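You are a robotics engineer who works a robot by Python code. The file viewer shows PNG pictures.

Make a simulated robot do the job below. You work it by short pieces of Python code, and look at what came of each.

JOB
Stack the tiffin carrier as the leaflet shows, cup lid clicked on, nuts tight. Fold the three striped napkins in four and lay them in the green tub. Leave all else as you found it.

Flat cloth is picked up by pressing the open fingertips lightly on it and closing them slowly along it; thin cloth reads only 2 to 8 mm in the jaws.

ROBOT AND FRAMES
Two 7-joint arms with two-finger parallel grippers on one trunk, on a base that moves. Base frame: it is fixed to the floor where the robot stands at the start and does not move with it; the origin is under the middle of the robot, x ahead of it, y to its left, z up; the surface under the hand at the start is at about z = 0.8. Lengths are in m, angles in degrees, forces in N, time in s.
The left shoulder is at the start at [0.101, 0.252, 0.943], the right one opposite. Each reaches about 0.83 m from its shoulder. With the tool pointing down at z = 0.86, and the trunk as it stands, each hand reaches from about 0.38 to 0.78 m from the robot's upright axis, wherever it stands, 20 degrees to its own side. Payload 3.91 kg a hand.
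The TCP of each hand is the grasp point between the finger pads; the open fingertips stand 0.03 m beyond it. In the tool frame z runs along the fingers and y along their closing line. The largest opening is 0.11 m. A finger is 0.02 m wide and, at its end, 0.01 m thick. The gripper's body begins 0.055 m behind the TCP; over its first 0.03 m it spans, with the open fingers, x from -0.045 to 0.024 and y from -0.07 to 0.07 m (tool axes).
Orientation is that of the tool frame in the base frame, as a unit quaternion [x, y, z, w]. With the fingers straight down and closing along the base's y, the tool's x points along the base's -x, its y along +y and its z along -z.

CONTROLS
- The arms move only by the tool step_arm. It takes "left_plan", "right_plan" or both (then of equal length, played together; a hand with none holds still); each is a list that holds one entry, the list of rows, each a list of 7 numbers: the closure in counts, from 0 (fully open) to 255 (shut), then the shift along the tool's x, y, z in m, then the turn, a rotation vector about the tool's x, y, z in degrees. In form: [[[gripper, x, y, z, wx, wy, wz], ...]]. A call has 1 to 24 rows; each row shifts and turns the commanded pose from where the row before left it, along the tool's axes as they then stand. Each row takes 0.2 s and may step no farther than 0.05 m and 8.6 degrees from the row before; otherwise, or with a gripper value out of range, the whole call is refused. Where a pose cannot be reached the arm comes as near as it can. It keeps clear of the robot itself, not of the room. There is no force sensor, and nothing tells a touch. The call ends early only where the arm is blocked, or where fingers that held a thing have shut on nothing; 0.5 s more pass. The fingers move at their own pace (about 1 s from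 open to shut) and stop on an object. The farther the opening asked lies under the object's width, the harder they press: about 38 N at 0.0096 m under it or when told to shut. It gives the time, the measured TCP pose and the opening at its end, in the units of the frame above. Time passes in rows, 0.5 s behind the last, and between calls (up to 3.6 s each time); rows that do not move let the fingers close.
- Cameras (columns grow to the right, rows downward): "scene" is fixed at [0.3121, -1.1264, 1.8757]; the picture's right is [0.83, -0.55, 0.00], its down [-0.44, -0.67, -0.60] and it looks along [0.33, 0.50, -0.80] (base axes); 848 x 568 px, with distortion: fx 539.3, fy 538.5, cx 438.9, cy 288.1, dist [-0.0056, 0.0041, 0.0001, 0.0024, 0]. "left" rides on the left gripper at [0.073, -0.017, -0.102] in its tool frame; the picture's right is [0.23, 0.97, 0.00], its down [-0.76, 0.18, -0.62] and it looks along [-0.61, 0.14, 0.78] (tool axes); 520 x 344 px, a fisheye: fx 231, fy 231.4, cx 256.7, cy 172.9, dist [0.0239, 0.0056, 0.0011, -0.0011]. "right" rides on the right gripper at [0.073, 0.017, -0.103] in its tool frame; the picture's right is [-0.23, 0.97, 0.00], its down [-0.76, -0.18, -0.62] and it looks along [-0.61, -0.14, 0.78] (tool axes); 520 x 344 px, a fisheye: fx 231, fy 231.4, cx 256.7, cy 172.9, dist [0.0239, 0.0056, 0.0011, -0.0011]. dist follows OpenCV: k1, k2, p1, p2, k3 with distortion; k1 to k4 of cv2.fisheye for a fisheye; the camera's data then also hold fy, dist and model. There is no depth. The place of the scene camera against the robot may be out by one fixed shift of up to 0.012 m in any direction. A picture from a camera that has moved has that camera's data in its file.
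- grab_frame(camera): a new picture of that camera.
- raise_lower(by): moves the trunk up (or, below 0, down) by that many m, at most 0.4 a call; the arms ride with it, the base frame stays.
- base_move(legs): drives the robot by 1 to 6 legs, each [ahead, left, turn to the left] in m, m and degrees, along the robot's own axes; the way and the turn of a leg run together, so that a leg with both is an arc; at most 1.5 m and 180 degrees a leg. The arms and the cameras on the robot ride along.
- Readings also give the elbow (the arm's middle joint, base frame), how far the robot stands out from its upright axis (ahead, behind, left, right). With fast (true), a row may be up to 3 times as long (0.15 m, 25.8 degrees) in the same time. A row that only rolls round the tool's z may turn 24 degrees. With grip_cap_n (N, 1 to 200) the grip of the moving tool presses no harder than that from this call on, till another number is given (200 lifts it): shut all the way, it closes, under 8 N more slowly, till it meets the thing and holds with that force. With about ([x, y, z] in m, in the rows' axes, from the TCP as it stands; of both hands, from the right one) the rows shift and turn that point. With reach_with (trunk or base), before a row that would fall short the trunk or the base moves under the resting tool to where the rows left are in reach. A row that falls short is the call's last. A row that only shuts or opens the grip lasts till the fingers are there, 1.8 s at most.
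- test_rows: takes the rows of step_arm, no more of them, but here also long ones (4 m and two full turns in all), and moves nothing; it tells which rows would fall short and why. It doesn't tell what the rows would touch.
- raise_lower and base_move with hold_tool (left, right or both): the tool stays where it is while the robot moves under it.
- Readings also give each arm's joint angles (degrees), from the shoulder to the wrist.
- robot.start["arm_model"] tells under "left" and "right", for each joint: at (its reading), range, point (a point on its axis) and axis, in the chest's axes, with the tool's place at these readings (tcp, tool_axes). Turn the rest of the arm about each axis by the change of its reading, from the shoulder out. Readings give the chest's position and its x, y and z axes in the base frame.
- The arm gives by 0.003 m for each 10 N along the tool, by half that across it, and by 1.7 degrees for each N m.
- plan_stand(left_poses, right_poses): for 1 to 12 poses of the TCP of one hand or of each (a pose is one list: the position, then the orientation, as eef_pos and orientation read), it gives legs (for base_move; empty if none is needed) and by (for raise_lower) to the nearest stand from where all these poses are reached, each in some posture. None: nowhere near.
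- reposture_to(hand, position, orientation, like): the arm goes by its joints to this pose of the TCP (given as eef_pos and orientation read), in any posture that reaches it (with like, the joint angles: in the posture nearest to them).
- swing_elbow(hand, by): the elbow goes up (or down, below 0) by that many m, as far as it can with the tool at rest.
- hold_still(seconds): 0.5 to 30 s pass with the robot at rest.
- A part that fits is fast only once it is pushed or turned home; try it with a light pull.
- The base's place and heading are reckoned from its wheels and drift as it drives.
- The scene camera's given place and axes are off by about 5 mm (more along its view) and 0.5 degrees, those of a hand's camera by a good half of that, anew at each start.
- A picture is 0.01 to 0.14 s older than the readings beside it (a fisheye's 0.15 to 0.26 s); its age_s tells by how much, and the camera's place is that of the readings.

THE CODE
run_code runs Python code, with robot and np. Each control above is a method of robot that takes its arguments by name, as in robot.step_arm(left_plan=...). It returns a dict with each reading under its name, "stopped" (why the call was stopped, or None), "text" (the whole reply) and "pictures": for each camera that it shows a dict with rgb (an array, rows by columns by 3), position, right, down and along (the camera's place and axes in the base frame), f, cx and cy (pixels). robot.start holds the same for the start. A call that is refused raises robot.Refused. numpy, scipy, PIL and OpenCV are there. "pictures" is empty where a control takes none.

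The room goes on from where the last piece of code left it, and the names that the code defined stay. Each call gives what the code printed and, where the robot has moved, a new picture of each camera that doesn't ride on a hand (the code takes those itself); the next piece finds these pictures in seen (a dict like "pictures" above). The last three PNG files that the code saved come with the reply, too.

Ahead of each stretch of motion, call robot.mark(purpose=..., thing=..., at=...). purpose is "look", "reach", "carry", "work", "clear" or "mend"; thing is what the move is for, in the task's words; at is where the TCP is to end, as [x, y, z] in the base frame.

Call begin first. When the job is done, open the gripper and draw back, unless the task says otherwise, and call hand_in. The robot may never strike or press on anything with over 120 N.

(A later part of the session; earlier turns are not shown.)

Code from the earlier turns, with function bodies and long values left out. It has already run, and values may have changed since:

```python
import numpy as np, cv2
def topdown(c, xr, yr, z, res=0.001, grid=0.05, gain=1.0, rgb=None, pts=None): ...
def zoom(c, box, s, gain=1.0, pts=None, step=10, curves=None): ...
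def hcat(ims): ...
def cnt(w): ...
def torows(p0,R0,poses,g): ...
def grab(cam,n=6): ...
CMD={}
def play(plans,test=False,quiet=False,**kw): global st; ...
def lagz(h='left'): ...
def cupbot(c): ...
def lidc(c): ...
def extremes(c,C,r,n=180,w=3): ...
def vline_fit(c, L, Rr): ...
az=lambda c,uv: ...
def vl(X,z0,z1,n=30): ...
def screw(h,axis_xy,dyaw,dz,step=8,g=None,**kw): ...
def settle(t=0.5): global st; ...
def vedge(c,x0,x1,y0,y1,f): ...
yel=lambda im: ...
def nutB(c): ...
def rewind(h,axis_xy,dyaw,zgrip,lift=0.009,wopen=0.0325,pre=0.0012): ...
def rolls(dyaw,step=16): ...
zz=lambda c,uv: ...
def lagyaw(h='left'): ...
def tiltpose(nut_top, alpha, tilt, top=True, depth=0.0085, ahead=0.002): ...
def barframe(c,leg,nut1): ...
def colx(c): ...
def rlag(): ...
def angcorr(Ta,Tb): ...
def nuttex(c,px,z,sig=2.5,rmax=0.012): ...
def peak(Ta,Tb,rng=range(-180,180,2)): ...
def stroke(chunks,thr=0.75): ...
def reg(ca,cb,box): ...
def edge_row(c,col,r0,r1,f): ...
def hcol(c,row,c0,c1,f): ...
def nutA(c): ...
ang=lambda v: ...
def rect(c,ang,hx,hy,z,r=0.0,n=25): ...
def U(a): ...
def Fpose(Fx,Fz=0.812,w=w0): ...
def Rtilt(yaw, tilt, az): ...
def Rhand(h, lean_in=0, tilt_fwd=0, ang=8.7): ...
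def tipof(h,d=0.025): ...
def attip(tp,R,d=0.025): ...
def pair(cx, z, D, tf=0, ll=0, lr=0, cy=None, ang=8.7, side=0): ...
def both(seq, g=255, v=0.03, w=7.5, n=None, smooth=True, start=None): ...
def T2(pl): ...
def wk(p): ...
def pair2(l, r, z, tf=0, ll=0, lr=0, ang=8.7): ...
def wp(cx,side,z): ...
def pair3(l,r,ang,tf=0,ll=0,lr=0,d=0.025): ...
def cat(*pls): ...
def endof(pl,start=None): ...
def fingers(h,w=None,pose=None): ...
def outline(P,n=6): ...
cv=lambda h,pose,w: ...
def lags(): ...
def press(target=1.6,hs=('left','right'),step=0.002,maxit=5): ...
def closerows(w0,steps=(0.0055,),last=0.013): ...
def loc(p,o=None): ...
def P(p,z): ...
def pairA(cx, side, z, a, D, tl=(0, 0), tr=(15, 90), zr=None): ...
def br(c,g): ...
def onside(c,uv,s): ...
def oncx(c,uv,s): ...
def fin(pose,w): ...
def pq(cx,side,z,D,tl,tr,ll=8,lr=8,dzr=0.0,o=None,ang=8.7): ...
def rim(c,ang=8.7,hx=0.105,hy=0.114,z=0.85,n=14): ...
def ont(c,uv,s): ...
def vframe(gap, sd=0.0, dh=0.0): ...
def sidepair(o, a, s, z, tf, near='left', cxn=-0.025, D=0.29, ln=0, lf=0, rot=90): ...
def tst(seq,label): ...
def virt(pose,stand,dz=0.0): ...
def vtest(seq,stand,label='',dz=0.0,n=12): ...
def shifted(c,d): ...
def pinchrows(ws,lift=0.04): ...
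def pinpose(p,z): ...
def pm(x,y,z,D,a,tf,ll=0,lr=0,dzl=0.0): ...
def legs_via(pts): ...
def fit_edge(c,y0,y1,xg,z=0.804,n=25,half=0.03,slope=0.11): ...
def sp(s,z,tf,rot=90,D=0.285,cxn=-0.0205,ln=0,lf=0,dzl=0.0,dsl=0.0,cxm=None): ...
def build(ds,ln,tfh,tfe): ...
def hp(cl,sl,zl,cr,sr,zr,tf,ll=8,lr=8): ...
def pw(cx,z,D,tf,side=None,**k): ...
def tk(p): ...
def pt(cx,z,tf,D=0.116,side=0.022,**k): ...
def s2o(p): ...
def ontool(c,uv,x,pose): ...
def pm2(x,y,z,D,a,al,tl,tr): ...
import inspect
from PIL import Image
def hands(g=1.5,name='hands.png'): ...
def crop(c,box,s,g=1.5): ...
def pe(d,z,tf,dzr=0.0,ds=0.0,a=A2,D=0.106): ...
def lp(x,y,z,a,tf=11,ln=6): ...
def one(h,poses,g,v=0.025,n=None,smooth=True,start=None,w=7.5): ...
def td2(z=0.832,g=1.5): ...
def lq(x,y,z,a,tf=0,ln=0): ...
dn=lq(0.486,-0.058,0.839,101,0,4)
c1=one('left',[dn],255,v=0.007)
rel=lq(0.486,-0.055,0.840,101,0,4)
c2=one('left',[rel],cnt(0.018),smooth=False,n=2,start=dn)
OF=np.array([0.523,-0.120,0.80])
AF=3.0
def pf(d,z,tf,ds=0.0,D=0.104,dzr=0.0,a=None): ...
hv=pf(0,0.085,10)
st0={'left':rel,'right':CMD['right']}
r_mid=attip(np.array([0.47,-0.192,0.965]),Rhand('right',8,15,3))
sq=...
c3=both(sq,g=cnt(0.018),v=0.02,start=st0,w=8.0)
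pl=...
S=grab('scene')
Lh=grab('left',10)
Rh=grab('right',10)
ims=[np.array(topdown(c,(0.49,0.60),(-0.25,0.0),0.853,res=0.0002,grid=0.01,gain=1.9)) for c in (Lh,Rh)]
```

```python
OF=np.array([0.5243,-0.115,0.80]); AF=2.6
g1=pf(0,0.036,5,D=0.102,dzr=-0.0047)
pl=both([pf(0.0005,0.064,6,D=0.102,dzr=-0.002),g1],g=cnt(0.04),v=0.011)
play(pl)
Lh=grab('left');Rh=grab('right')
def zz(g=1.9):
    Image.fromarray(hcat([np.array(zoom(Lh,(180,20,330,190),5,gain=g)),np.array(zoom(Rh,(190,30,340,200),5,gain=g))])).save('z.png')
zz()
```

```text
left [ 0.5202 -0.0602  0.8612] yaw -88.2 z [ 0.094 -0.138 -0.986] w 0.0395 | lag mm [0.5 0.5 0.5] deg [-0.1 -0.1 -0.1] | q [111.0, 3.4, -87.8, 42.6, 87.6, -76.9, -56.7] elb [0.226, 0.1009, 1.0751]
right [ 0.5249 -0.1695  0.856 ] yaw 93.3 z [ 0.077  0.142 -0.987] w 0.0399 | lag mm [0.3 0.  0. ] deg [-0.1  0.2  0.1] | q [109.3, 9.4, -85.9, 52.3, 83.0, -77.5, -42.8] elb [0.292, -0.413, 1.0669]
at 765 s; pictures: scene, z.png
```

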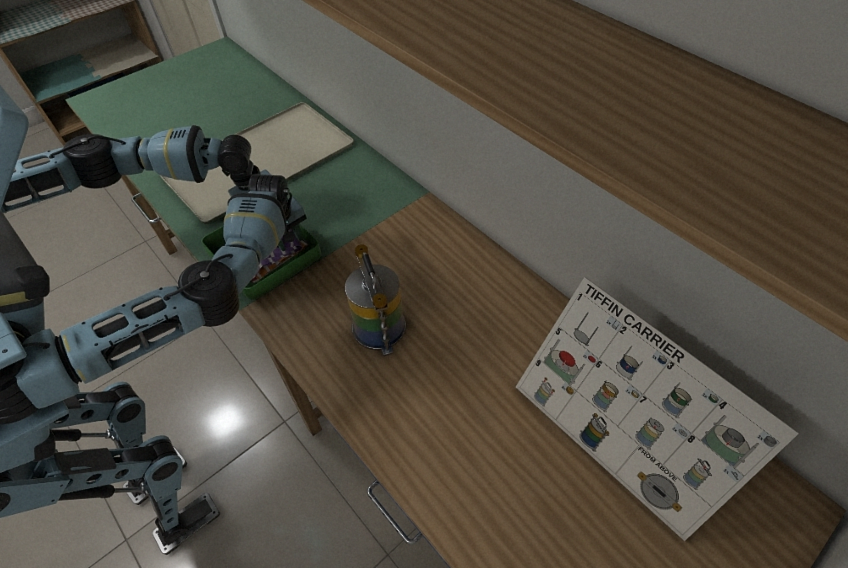

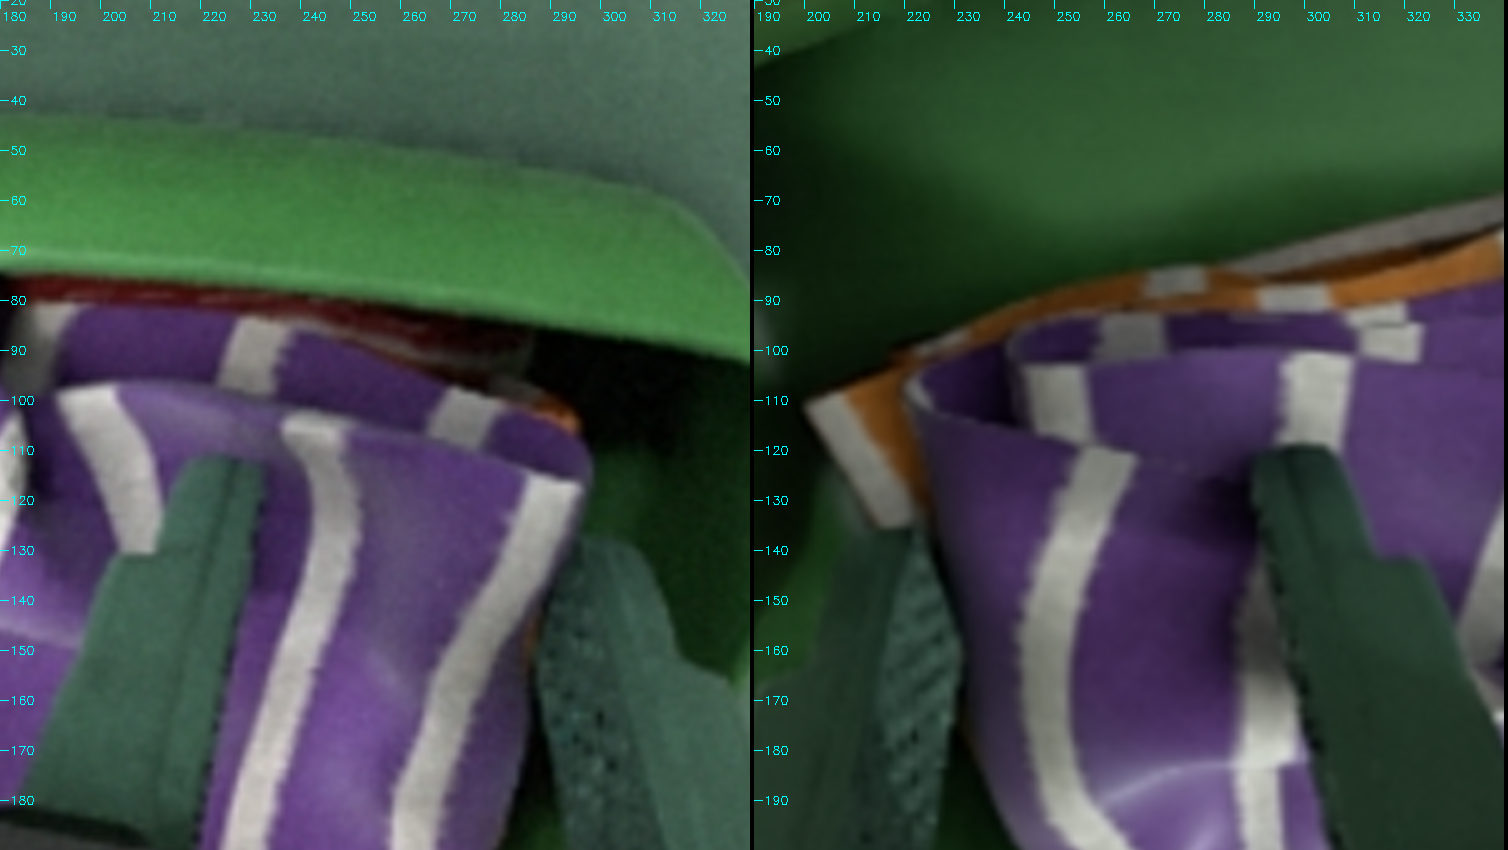

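```python
g2=pf(-0.008,0.0365,5,D=0.102,dzr=-0.005)
pl=both([g2],smooth=False,n=3)
for h in pl:
    pl[h]=[list(r) for r in pl[h]]
    for r,w_ in zip(pl[h],(0.034,0.028,0.022)): r[0]=cnt(w_)
play(pl)
Lh=grab('left');Rh=grab('right');zz()
```

```text
left [ 0.5123 -0.0603  0.8616] yaw -88.3 z [ 0.095 -0.136 -0.986] w 0.0217 | lag mm [0.6 0.7 0.4] deg [-0.1 -0.2 -0.2] | q [111.0, 5.7, -88.0, 47.7, 87.0, -76.9, -53.8] elb [0.2251, 0.1141, 1.074]
right [ 0.5168 -0.1697  0.8564] yaw 93.3 z [ 0.078  0.14  -0.987] w 0.022 | lag mm [0.2 0.2 0.2] deg [-0.2  0.1  0.1] | q [110.3, 11.0, -88.2, 56.2, 84.5, -76.6, -40.4] elb [0.293, -0.423, 1.0699]
at 766 s; pictures: scene, z.png
```

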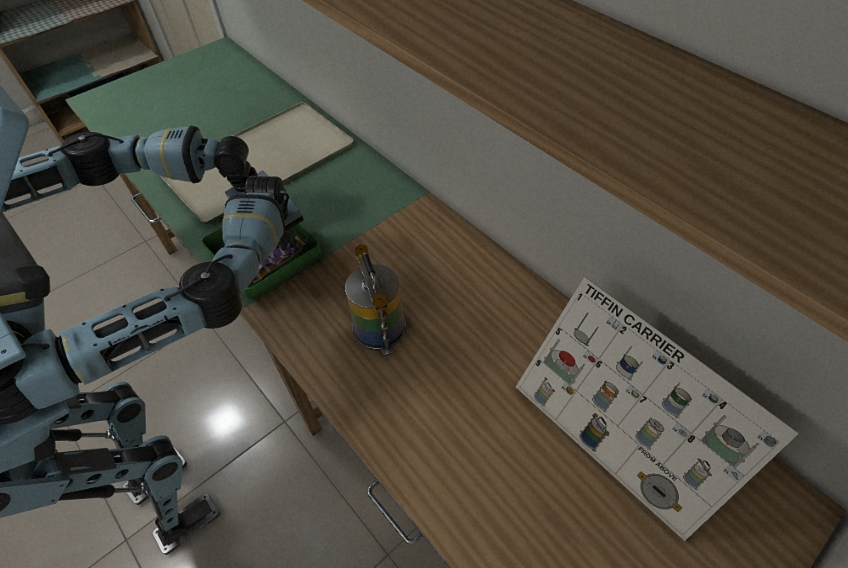

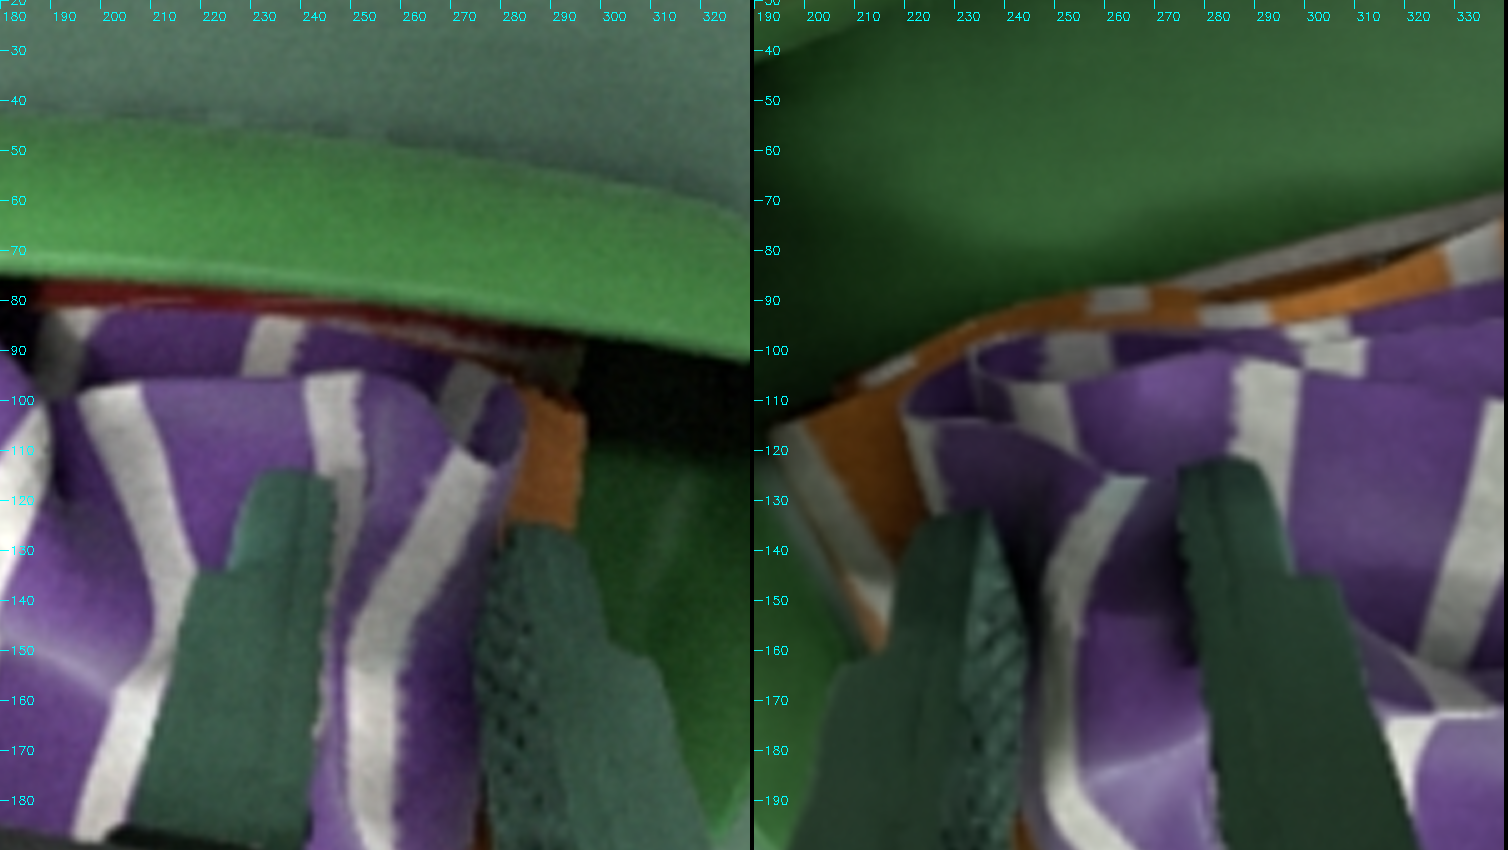

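```python
g3=pf(-0.0125,0.0345,5,D=0.102,dzr=-0.0055)
g4=pf(-0.0185,0.0345,5,D=0.102,dzr=-0.0055)
pl=both([g3],smooth=False,n=2)
pl2=both([g4],smooth=False,n=2,start=g3)
for h in pl:
    pl[h]=[list(r) for r in pl[h]]+[list(r) for r in pl2[h]]+[[255,0,0,0,0,0,0]]
    for r,g_ in zip(pl[h],(cnt(0.018),cnt(0.0135),255,255)): r[0]=g_
play(pl)
Lh=grab('left');Rh=grab('right');zz()
```

```text
left [ 0.5013 -0.061   0.8596] yaw -88.3 z [ 0.094 -0.132 -0.987] w 0.0027 | lag mm [0.1 0.5 0.4] deg [ 0.2 -0.1 -0.2] | q [111.7, 7.9, -90.3, 52.7, 88.2, -76.1, -50.8] elb [0.223, 0.1269, 1.077]
right [ 0.5062 -0.1704  0.8543] yaw 93.3 z [ 0.077  0.142 -0.987] w 0.0023 | lag mm [ 0.1 -0.   0.6] deg [-0.1  0.2  0.1] | q [110.0, 12.7, -88.3, 60.5, 83.8, -76.5, -37.8] elb [0.2931, -0.4329, 1.0682]
at 768 s; pictures: scene, z.png
```

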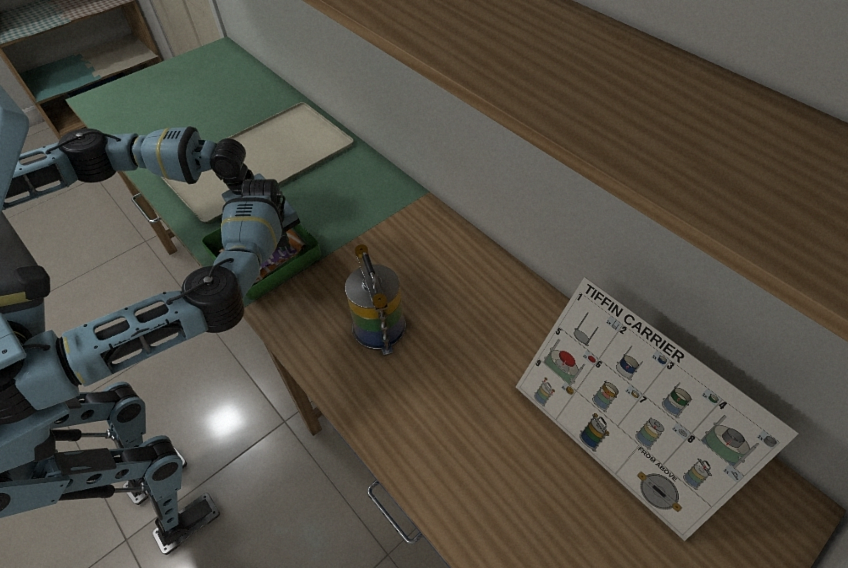

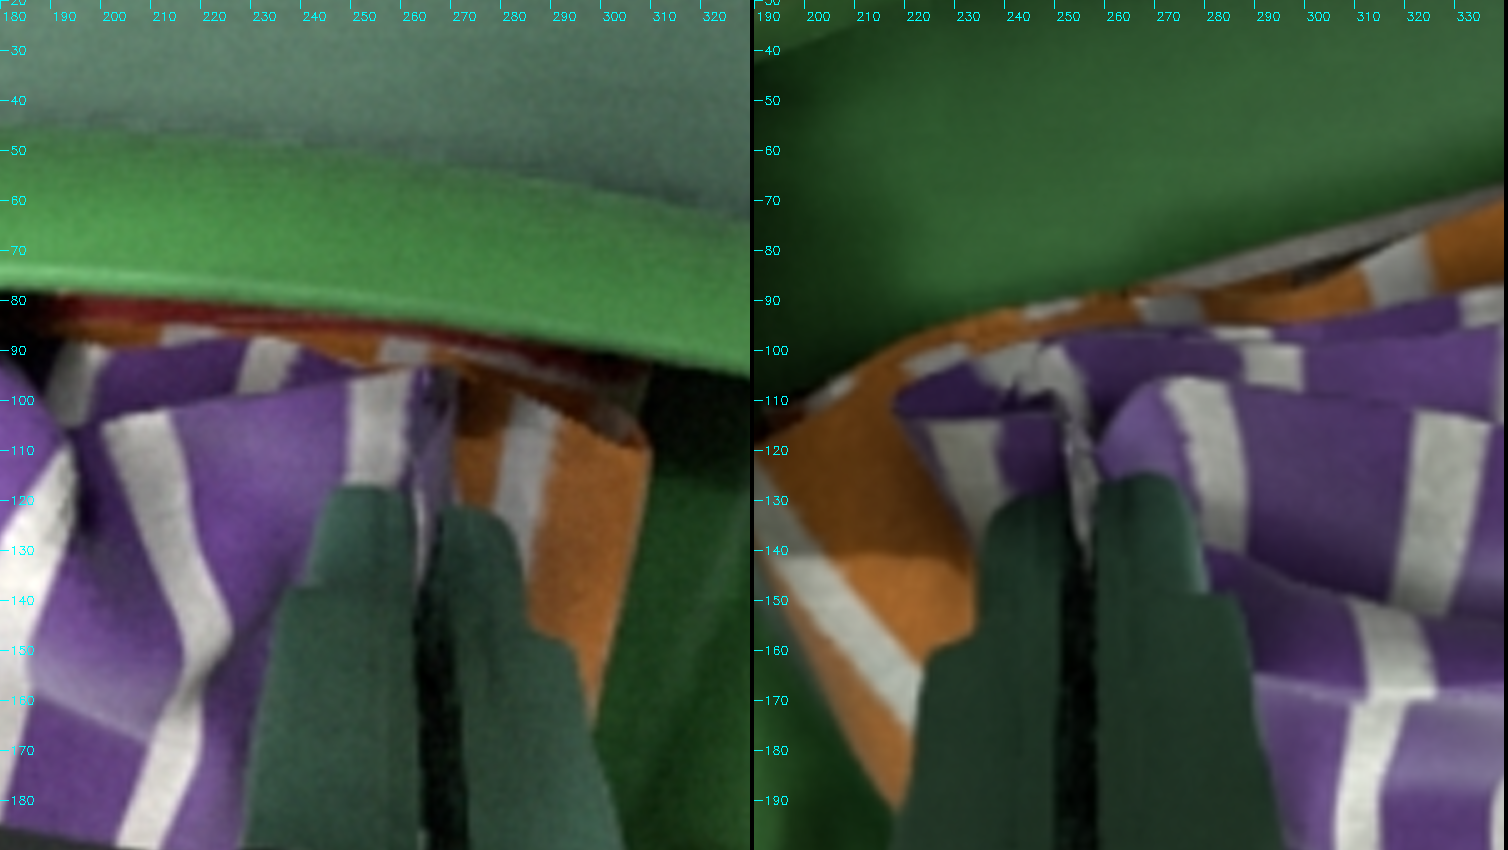

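```python
sq=[pf(-0.024,0.060,6,D=0.102,dzr=-0.004),pf(-0.042,0.095,7,D=0.102,dzr=-0.002)]
pl=both(sq,v=0.016)
play(pl)
Lh=grab('left');Rh=grab('right');hands(1.8)
```

```text
left [ 0.4768 -0.0623  0.9204] yaw -88.5 z [ 0.125 -0.132 -0.983] w 0.0027 | lag mm [-0.1  0.3  0.8] deg [ 0.1  0.1 -0.2] | q [116.3, 13.9, -87.9, 67.2, 87.6, -80.2, -42.3] elb [0.2172, 0.1619, 1.1052]
right [ 0.4814 -0.1724  0.9178] yaw 93.8 z [ 0.117  0.144 -0.983] w 0.0023 | lag mm [-0.4 -0.9  0.2] deg [-0.  -0.2  0.1] | q [114.6, 17.7, -85.7, 73.7, 83.3, -81.5, -29.7] elb [0.295, -0.4609, 1.0968]
at 770 s; pictures: scene, hands.png
```

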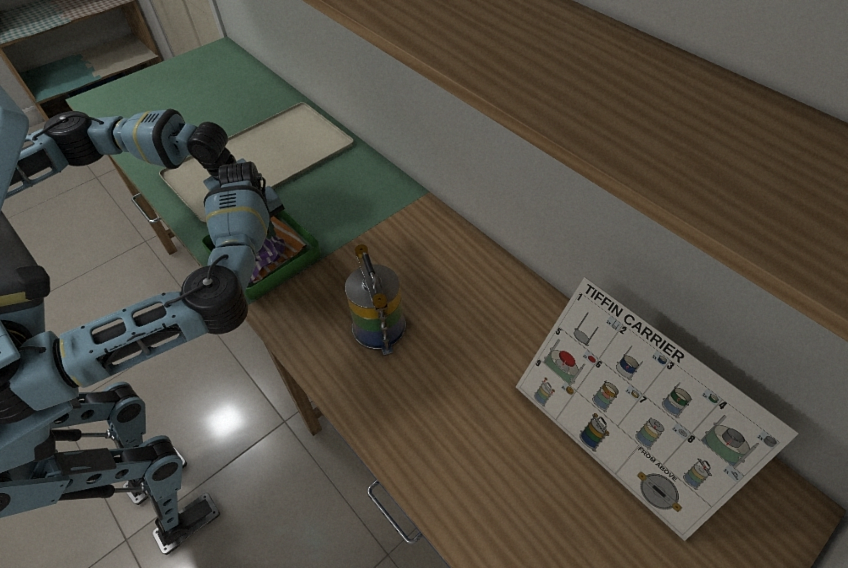

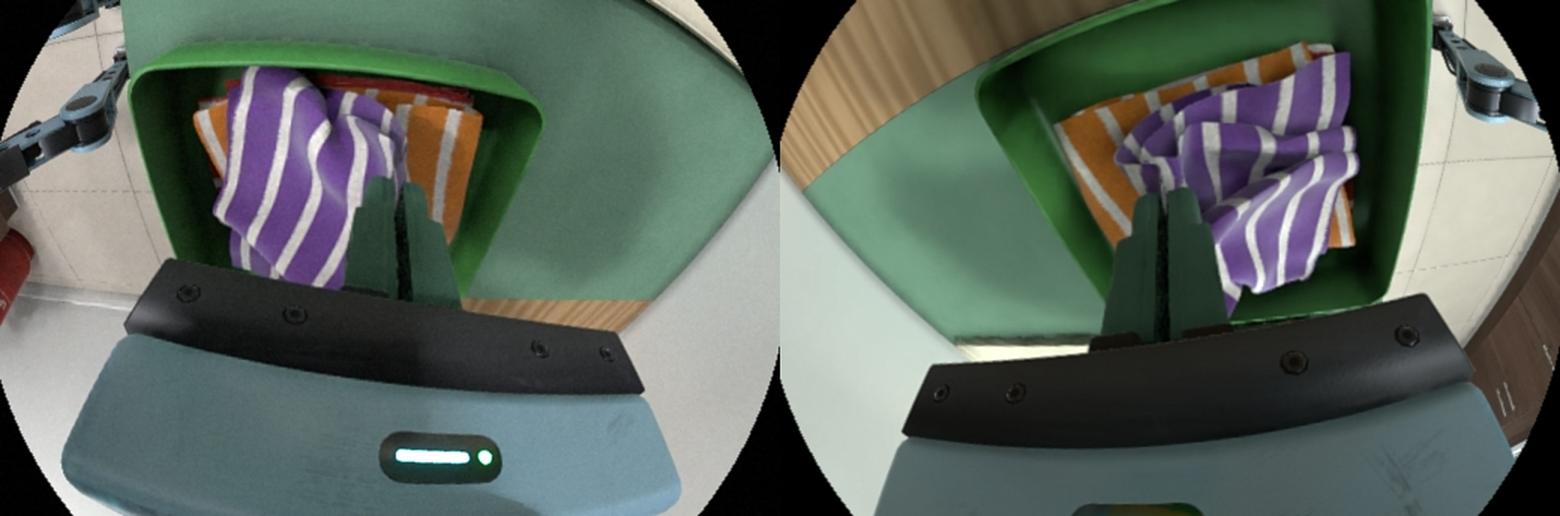

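```python
sq=[pf(-0.066,0.135,7,D=0.102,dzr=-0.001),pf(-0.092,0.175,6,D=0.102),pf(-0.108,0.205,5,D=0.102)]
pl=both(sq,v=0.025)
print(T2(pl))
play(pl); settle(1.0)
Lh=grab('left');Rh=grab('right');S=grab('scene');hands(1.8)
Image.fromarray(np.array(zoom(S,(200,170,330,300),7,gain=2.3))).save('s.png')
```

```text
8 rows: every row is in reach
True
left [ 0.4123 -0.0647  1.0304] yaw -88.2 z [ 0.096 -0.136 -0.986] w 0.0027 | lag mm [0.5 0.9 0.7] deg [-0.1 -0.2 -0. ] | q [125.3, 20.2, -82.7, 83.2, 95.1, -90.8, -31.5] elb [0.202, 0.1958, 1.16]
right [ 0.4157 -0.1742  1.0303] yaw 93.3 z [ 0.081  0.138 -0.987] w 0.0023 | lag mm [-1.   0.2  0.6] deg [-0.3 -0.1  0. ] | q [123.8, 21.1, -80.3, 87.1, 92.2, -92.8, -18.9] elb [0.291, -0.4821, 1.153]
at 773 s; pictures: scene, hands.png, s.png
```

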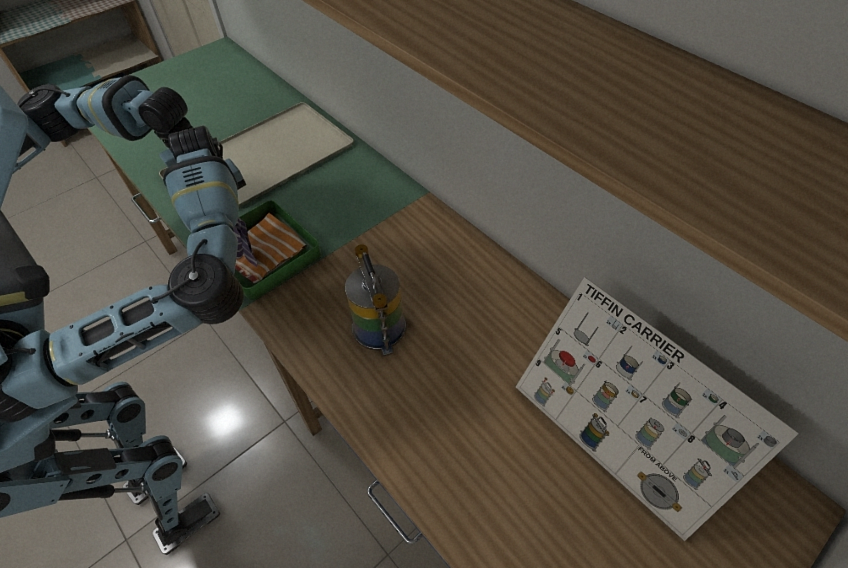

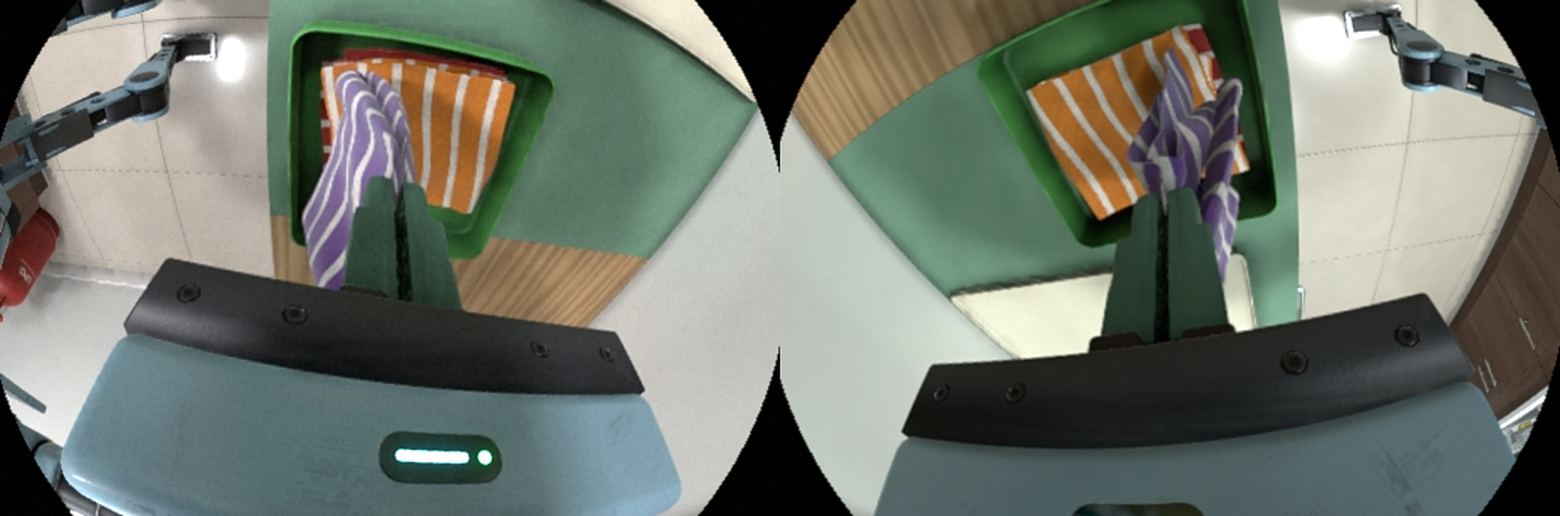

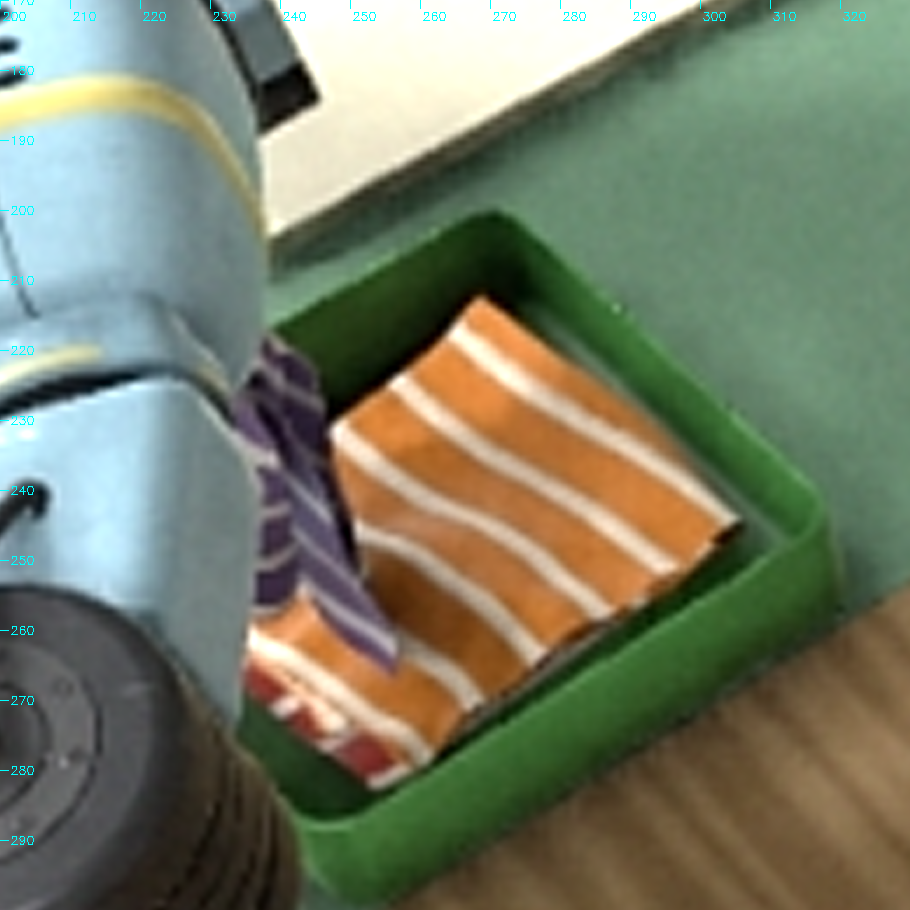

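```python
Lh=grab('left',12);Rh=grab('right',12)
Image.fromarray(np.array(zoom(Rh,(220,20,320,200),7,gain=2.1))).save('r.png')
Image.fromarray(np.array(zoom(Lh,(190,30,290,210),7,gain=1.8))).save('l.png')
```

```text
at 773 s; pictures: r.png, l.png
```

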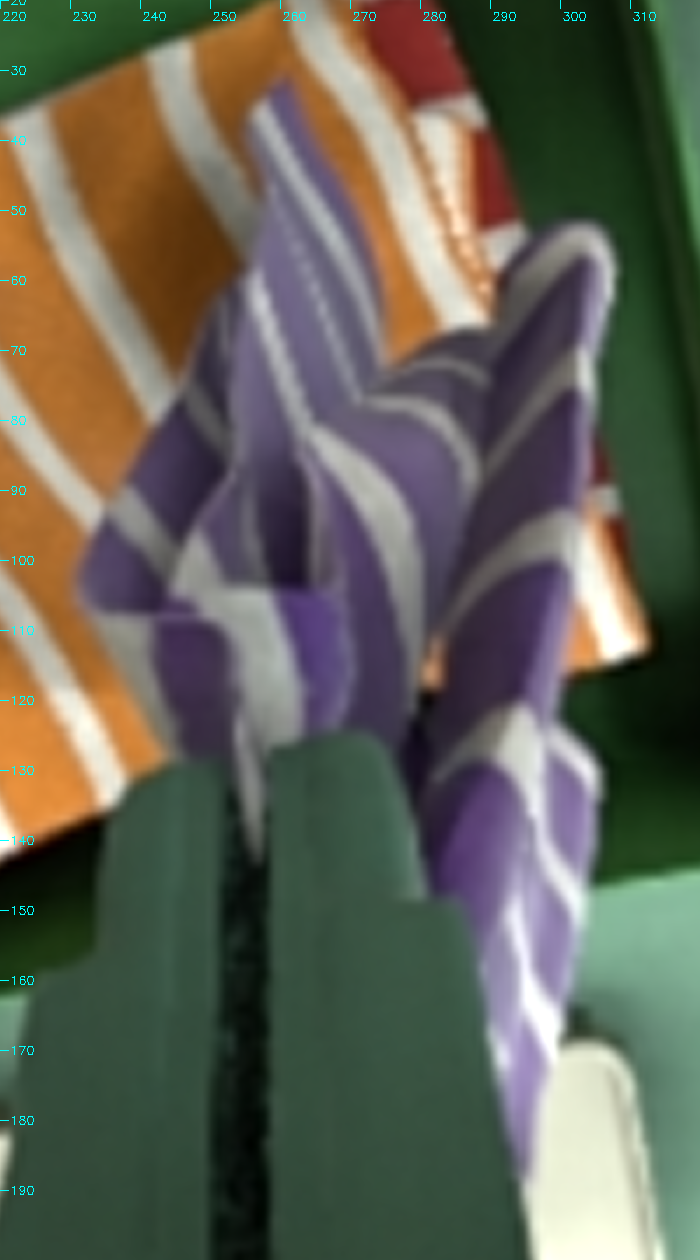

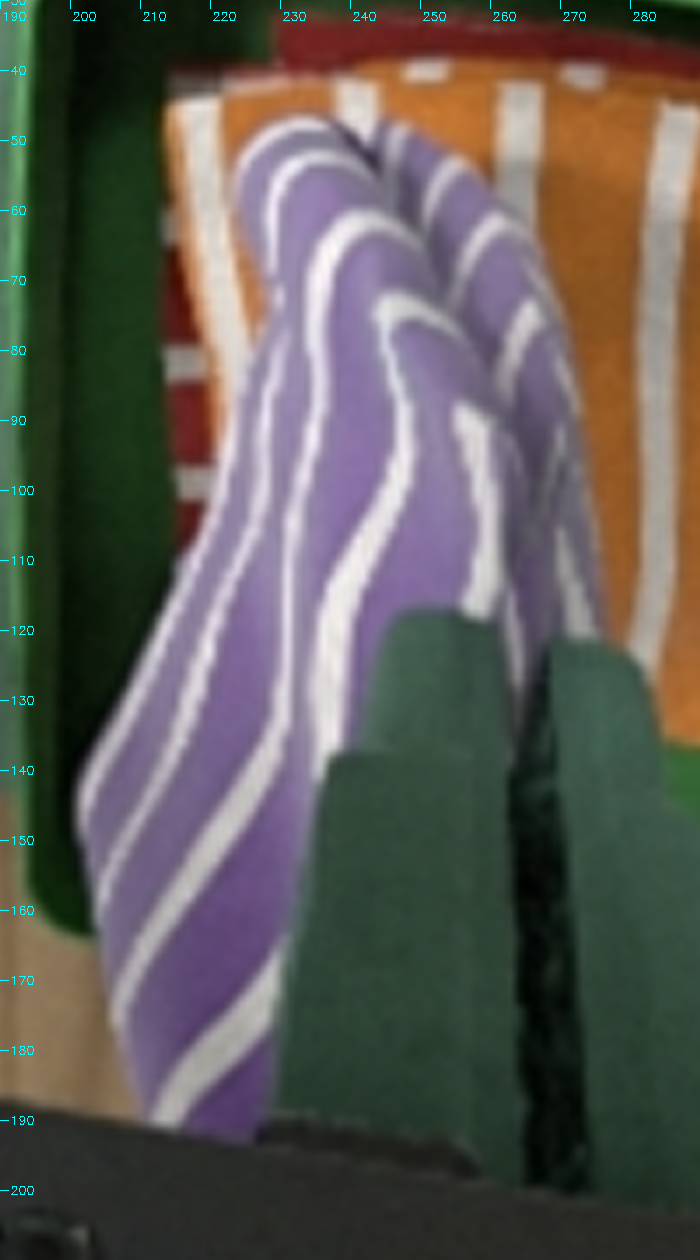

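```python
sq=[pf(-0.108+d,0.212,5,D=0.104) for d in (0.03,-0.03,0.035,-0.03,0.02,0.0)]
pl={'left':[],'right':[]}; s_=dict(CMD)
for p_ in sq:
    for h in pl:
        pl[h]+= [list(r) for r in torows(*s_[h],[(p_[h][0],p_[h][1])],255)]
    s_=p_
print(np.round(pl['left'],3))
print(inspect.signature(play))
```

```text
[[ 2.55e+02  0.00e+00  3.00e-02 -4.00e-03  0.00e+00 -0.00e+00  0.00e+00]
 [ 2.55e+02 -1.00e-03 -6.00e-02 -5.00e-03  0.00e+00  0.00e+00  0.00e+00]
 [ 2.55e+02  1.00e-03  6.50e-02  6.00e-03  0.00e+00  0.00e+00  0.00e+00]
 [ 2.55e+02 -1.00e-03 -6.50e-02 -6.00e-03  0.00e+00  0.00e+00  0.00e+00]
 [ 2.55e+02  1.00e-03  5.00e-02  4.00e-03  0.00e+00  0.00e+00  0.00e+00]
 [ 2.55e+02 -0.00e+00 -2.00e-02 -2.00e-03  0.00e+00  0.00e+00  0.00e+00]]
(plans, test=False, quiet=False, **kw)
at 773 s; pictures: none, as the robot has not moved
```

```python
robot.mark(purpose='mend',thing='purple striped napkin',at=[float(x) for x in sq[-1]['right'][0]])
play(pl,fast=True); settle(1.2)
Lh=grab('left',10);Rh=grab('right',10);S=grab('scene')
Image.fromarray(hcat([np.array(zoom(Lh,(190,20,290,200),6,gain=1.8)),np.array(zoom(Rh,(220,20,320,200),6,gain=2.1))])).save('z.png')
Image.fromarray(np.array(zoom(S,(200,170,330,300),7,gain=2.3))).save('s.png')
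```

```text
left [ 0.4113 -0.0647  1.0383] yaw -88.2 z [ 0.096 -0.136 -0.986] w 0.0027 | lag mm [-0.4 -0.1  1.6] deg [-0.1 -0.2 -0. ] | q [126.5, 20.2, -83.2, 83.0, 96.2, -90.9, -31.5] elb [0.2009, 0.1958, 1.1671]
right [ 0.4147 -0.1749  1.0383] yaw 93.4 z [ 0.082  0.142 -0.986] w 0.0023 | lag mm [-2.1  0.5  1.6] deg [-0.1 -0.1  0. ] | q [124.5, 21.3, -80.2, 87.2, 92.9, -93.2, -18.8] elb [0.2901, -0.483, 1.1578]
at 780 s; pictures: scene, z.png, s.png
```

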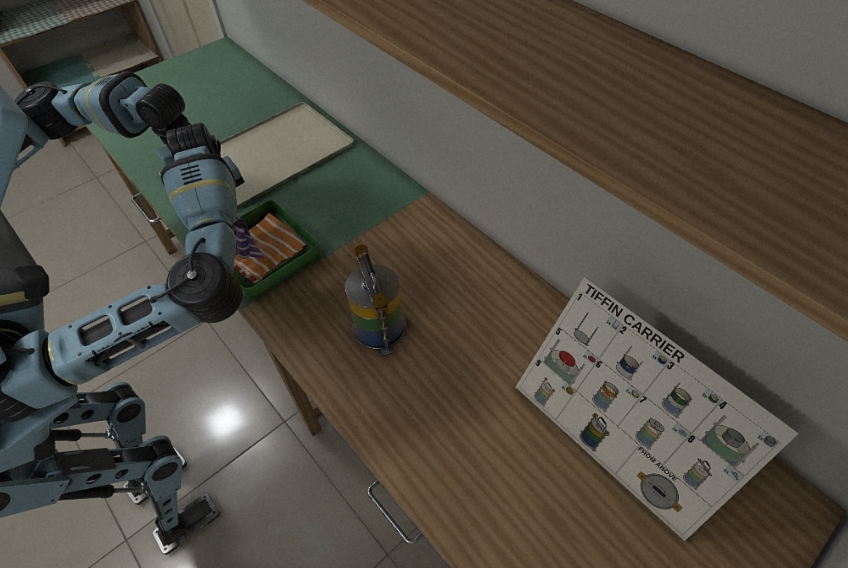

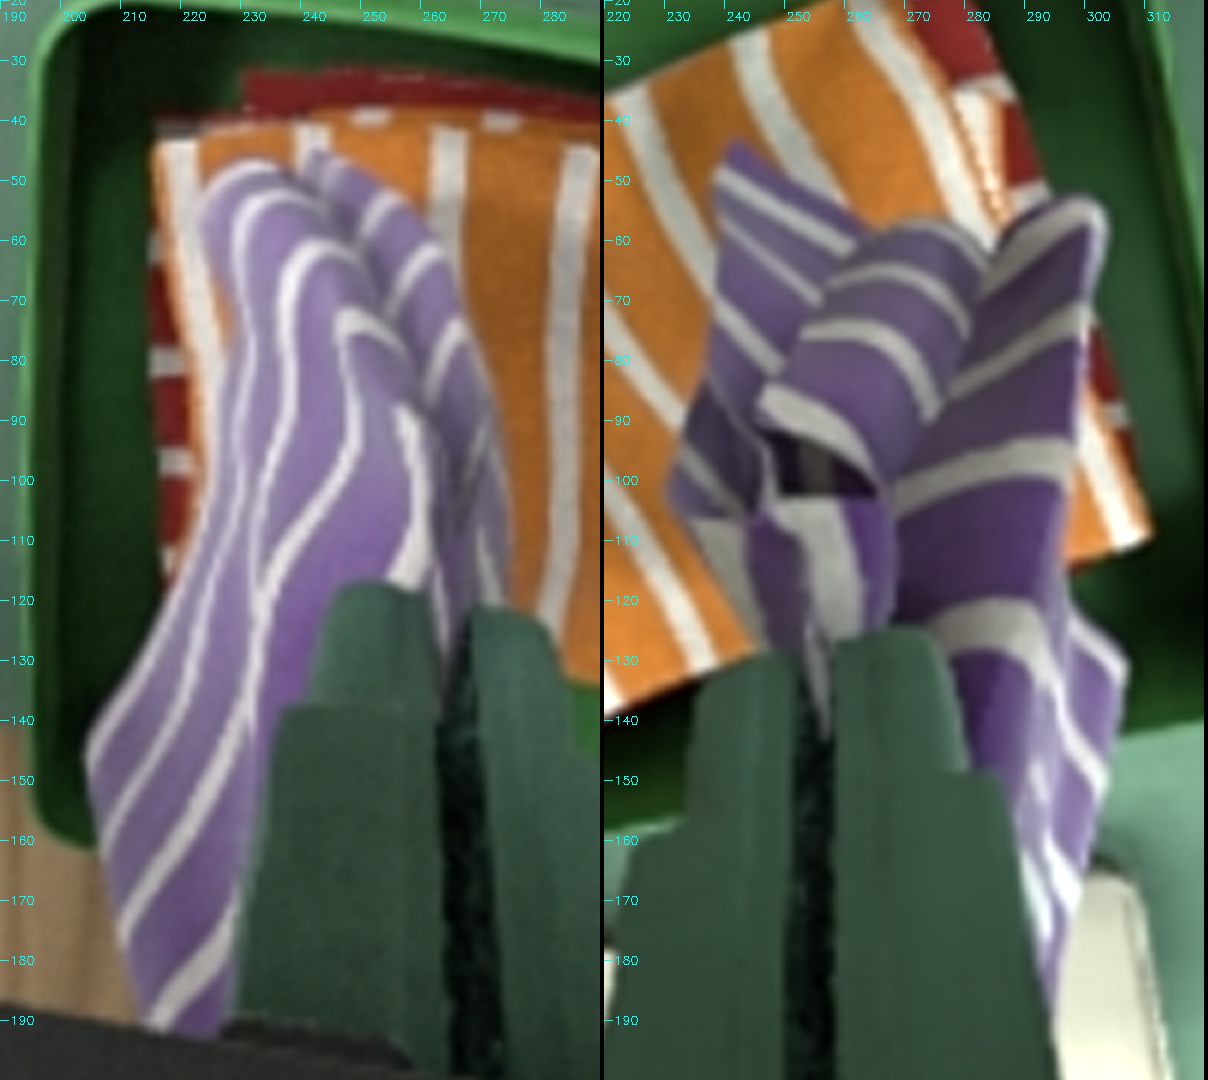

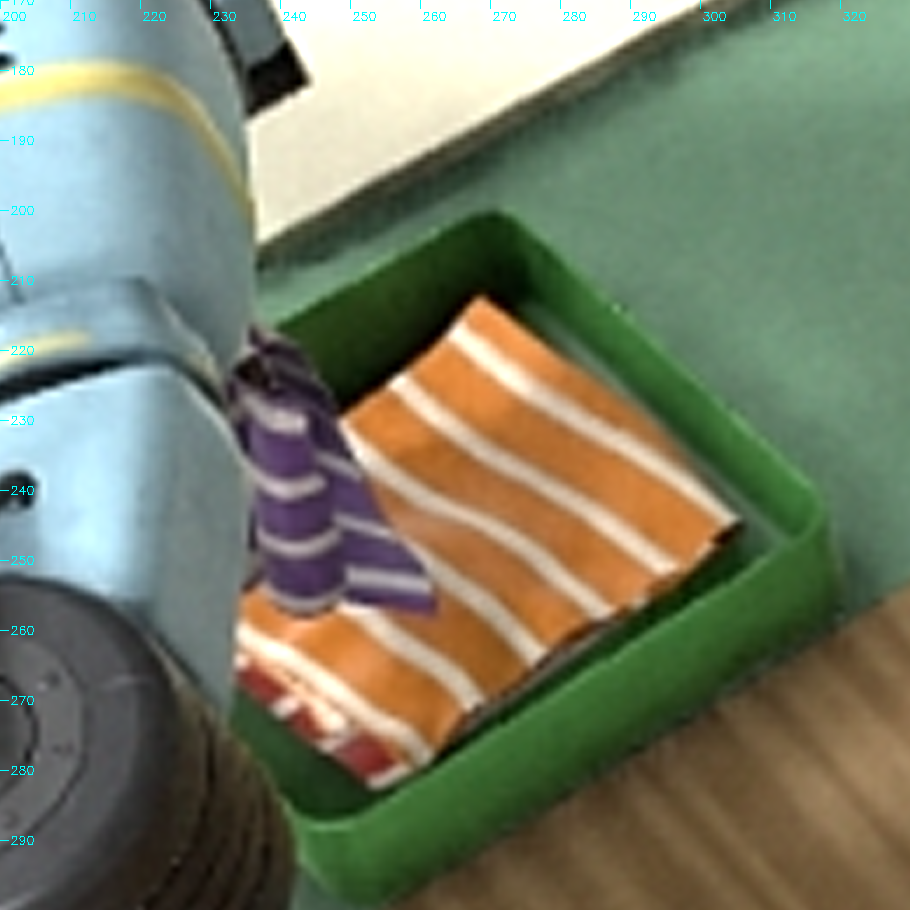

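```python
from scipy.spatial.transform import Rotation as Ro
def pr(d,z,tf,roll,ds=0.0,D=0.104,a=None):
    a=AF if a is None else a
    b=pf(d,z,tf,ds=ds,D=D,a=a)
    m=OF+d*U(a)+ds*U(a+90)+[0,0,z]
    Q=Ro.from_rotvec(np.radians(roll)*U(a))   # + raises the left end
    return {h:(m+Q.apply(b[h][0]-m),Q*b[h][1]) for h in b}
p_=pr(-0.108,0.228,5,30,ds=-0.025)
for h in p_: print(h,p_[h][0].round(3),p_[h][1].apply([0,0,1]).round(2))
pl=both([p_],v=0.02,w=6)
print(T2(pl))
```

```text
left [ 0.414 -0.109  1.077] [ 0.07  0.38 -0.92]
right [ 0.418 -0.205  1.022] [ 0.06  0.62 -0.78]
7 rows: every row is in reach
True
at 780 s; pictures: scene
```

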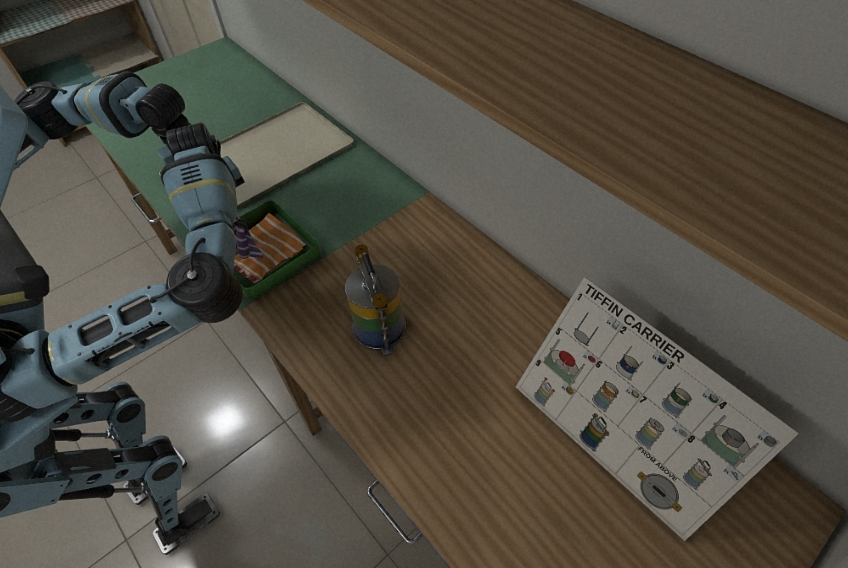

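```python
play(pl); settle(1.0)
Lh=grab('left',10);Rh=grab('right',10);S=grab('scene')
hands(1.8)
Image.fromarray(np.array(zoom(S,(200,170,330,300),7,gain=2.3))).save('s.png')
```

```text
left [ 0.4152 -0.1086  1.0775] yaw -88.0 z [ 0.073  0.377 -0.924] w 0.0027 | lag mm [1.4 0.7 0.4] deg [ 0.  -0.2  0.1] | q [142.1, -3.5, -102.6, 62.5, 100.9, -104.9, -35.3] elb [0.2059, 0.058, 1.2441]
right [ 0.4177 -0.205   1.0219] yaw 93.6 z [ 0.062  0.614 -0.787] w 0.0023 | lag mm [-0.4  0.3  0.3] deg [-0.2 -0.2 -0. ] | q [110.4, 38.9, -69.8, 99.4, 97.8, -69.4, -25.7] elb [0.2601, -0.581, 1.0888]
at 783 s; pictures: scene, hands.png, s.png
```

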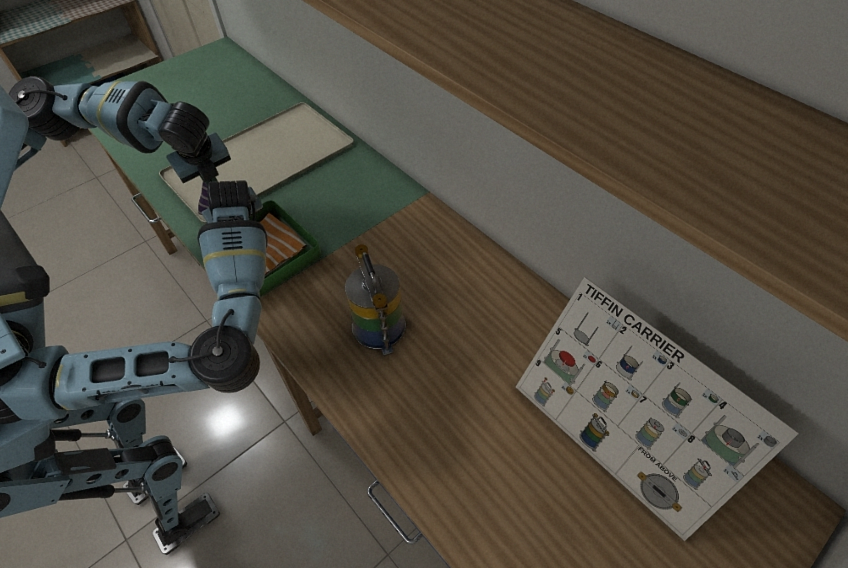

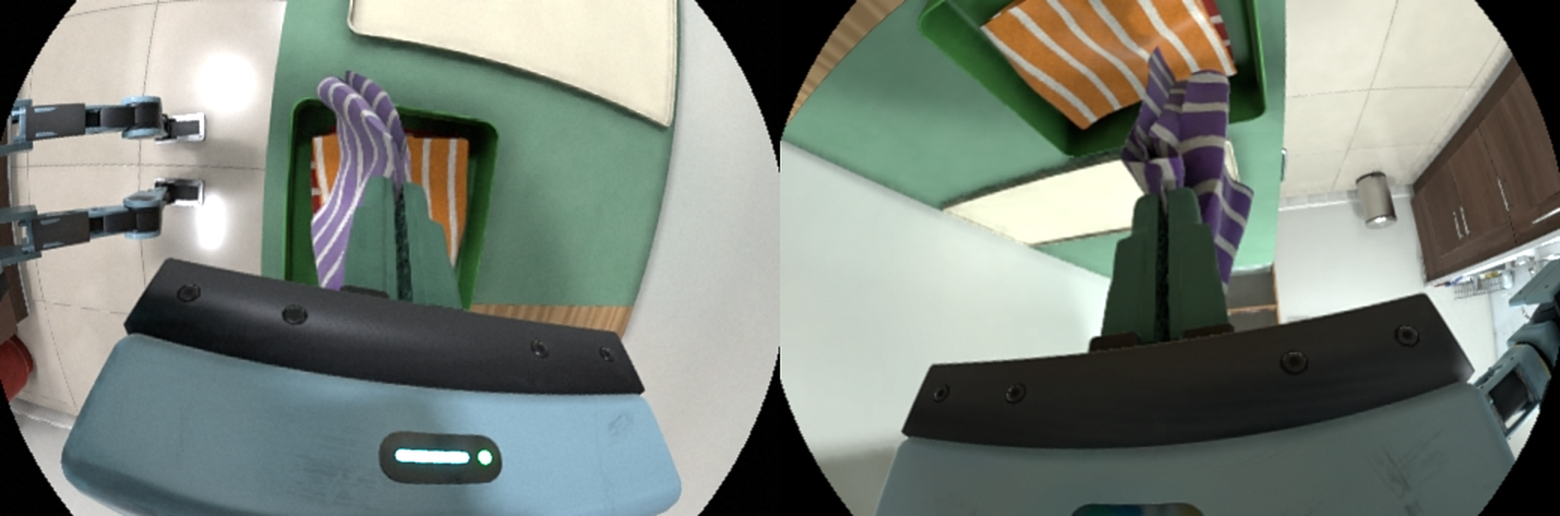

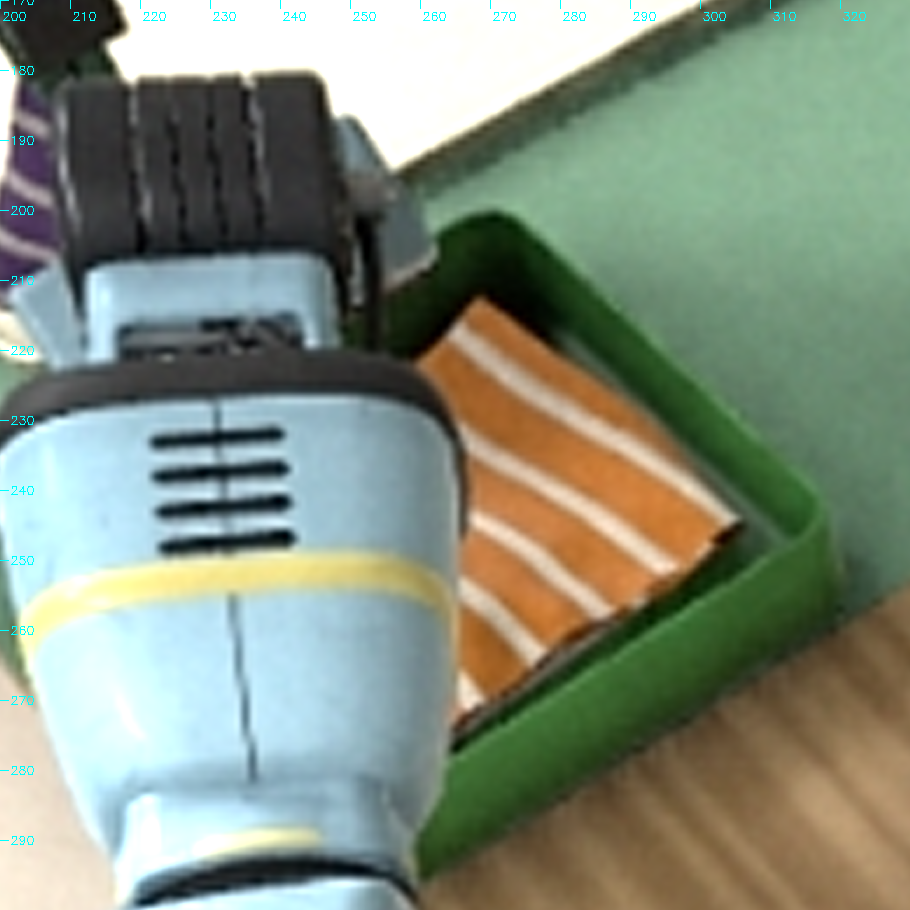

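```python
Image.fromarray(hcat([np.array(zoom(Lh,(190,30,290,200),7,gain=1.8)),np.array(zoom(Rh,(220,20,330,190),7,gain=2.8))])).save('z.png')
```

```text
at 783 s; pictures: z.png
```

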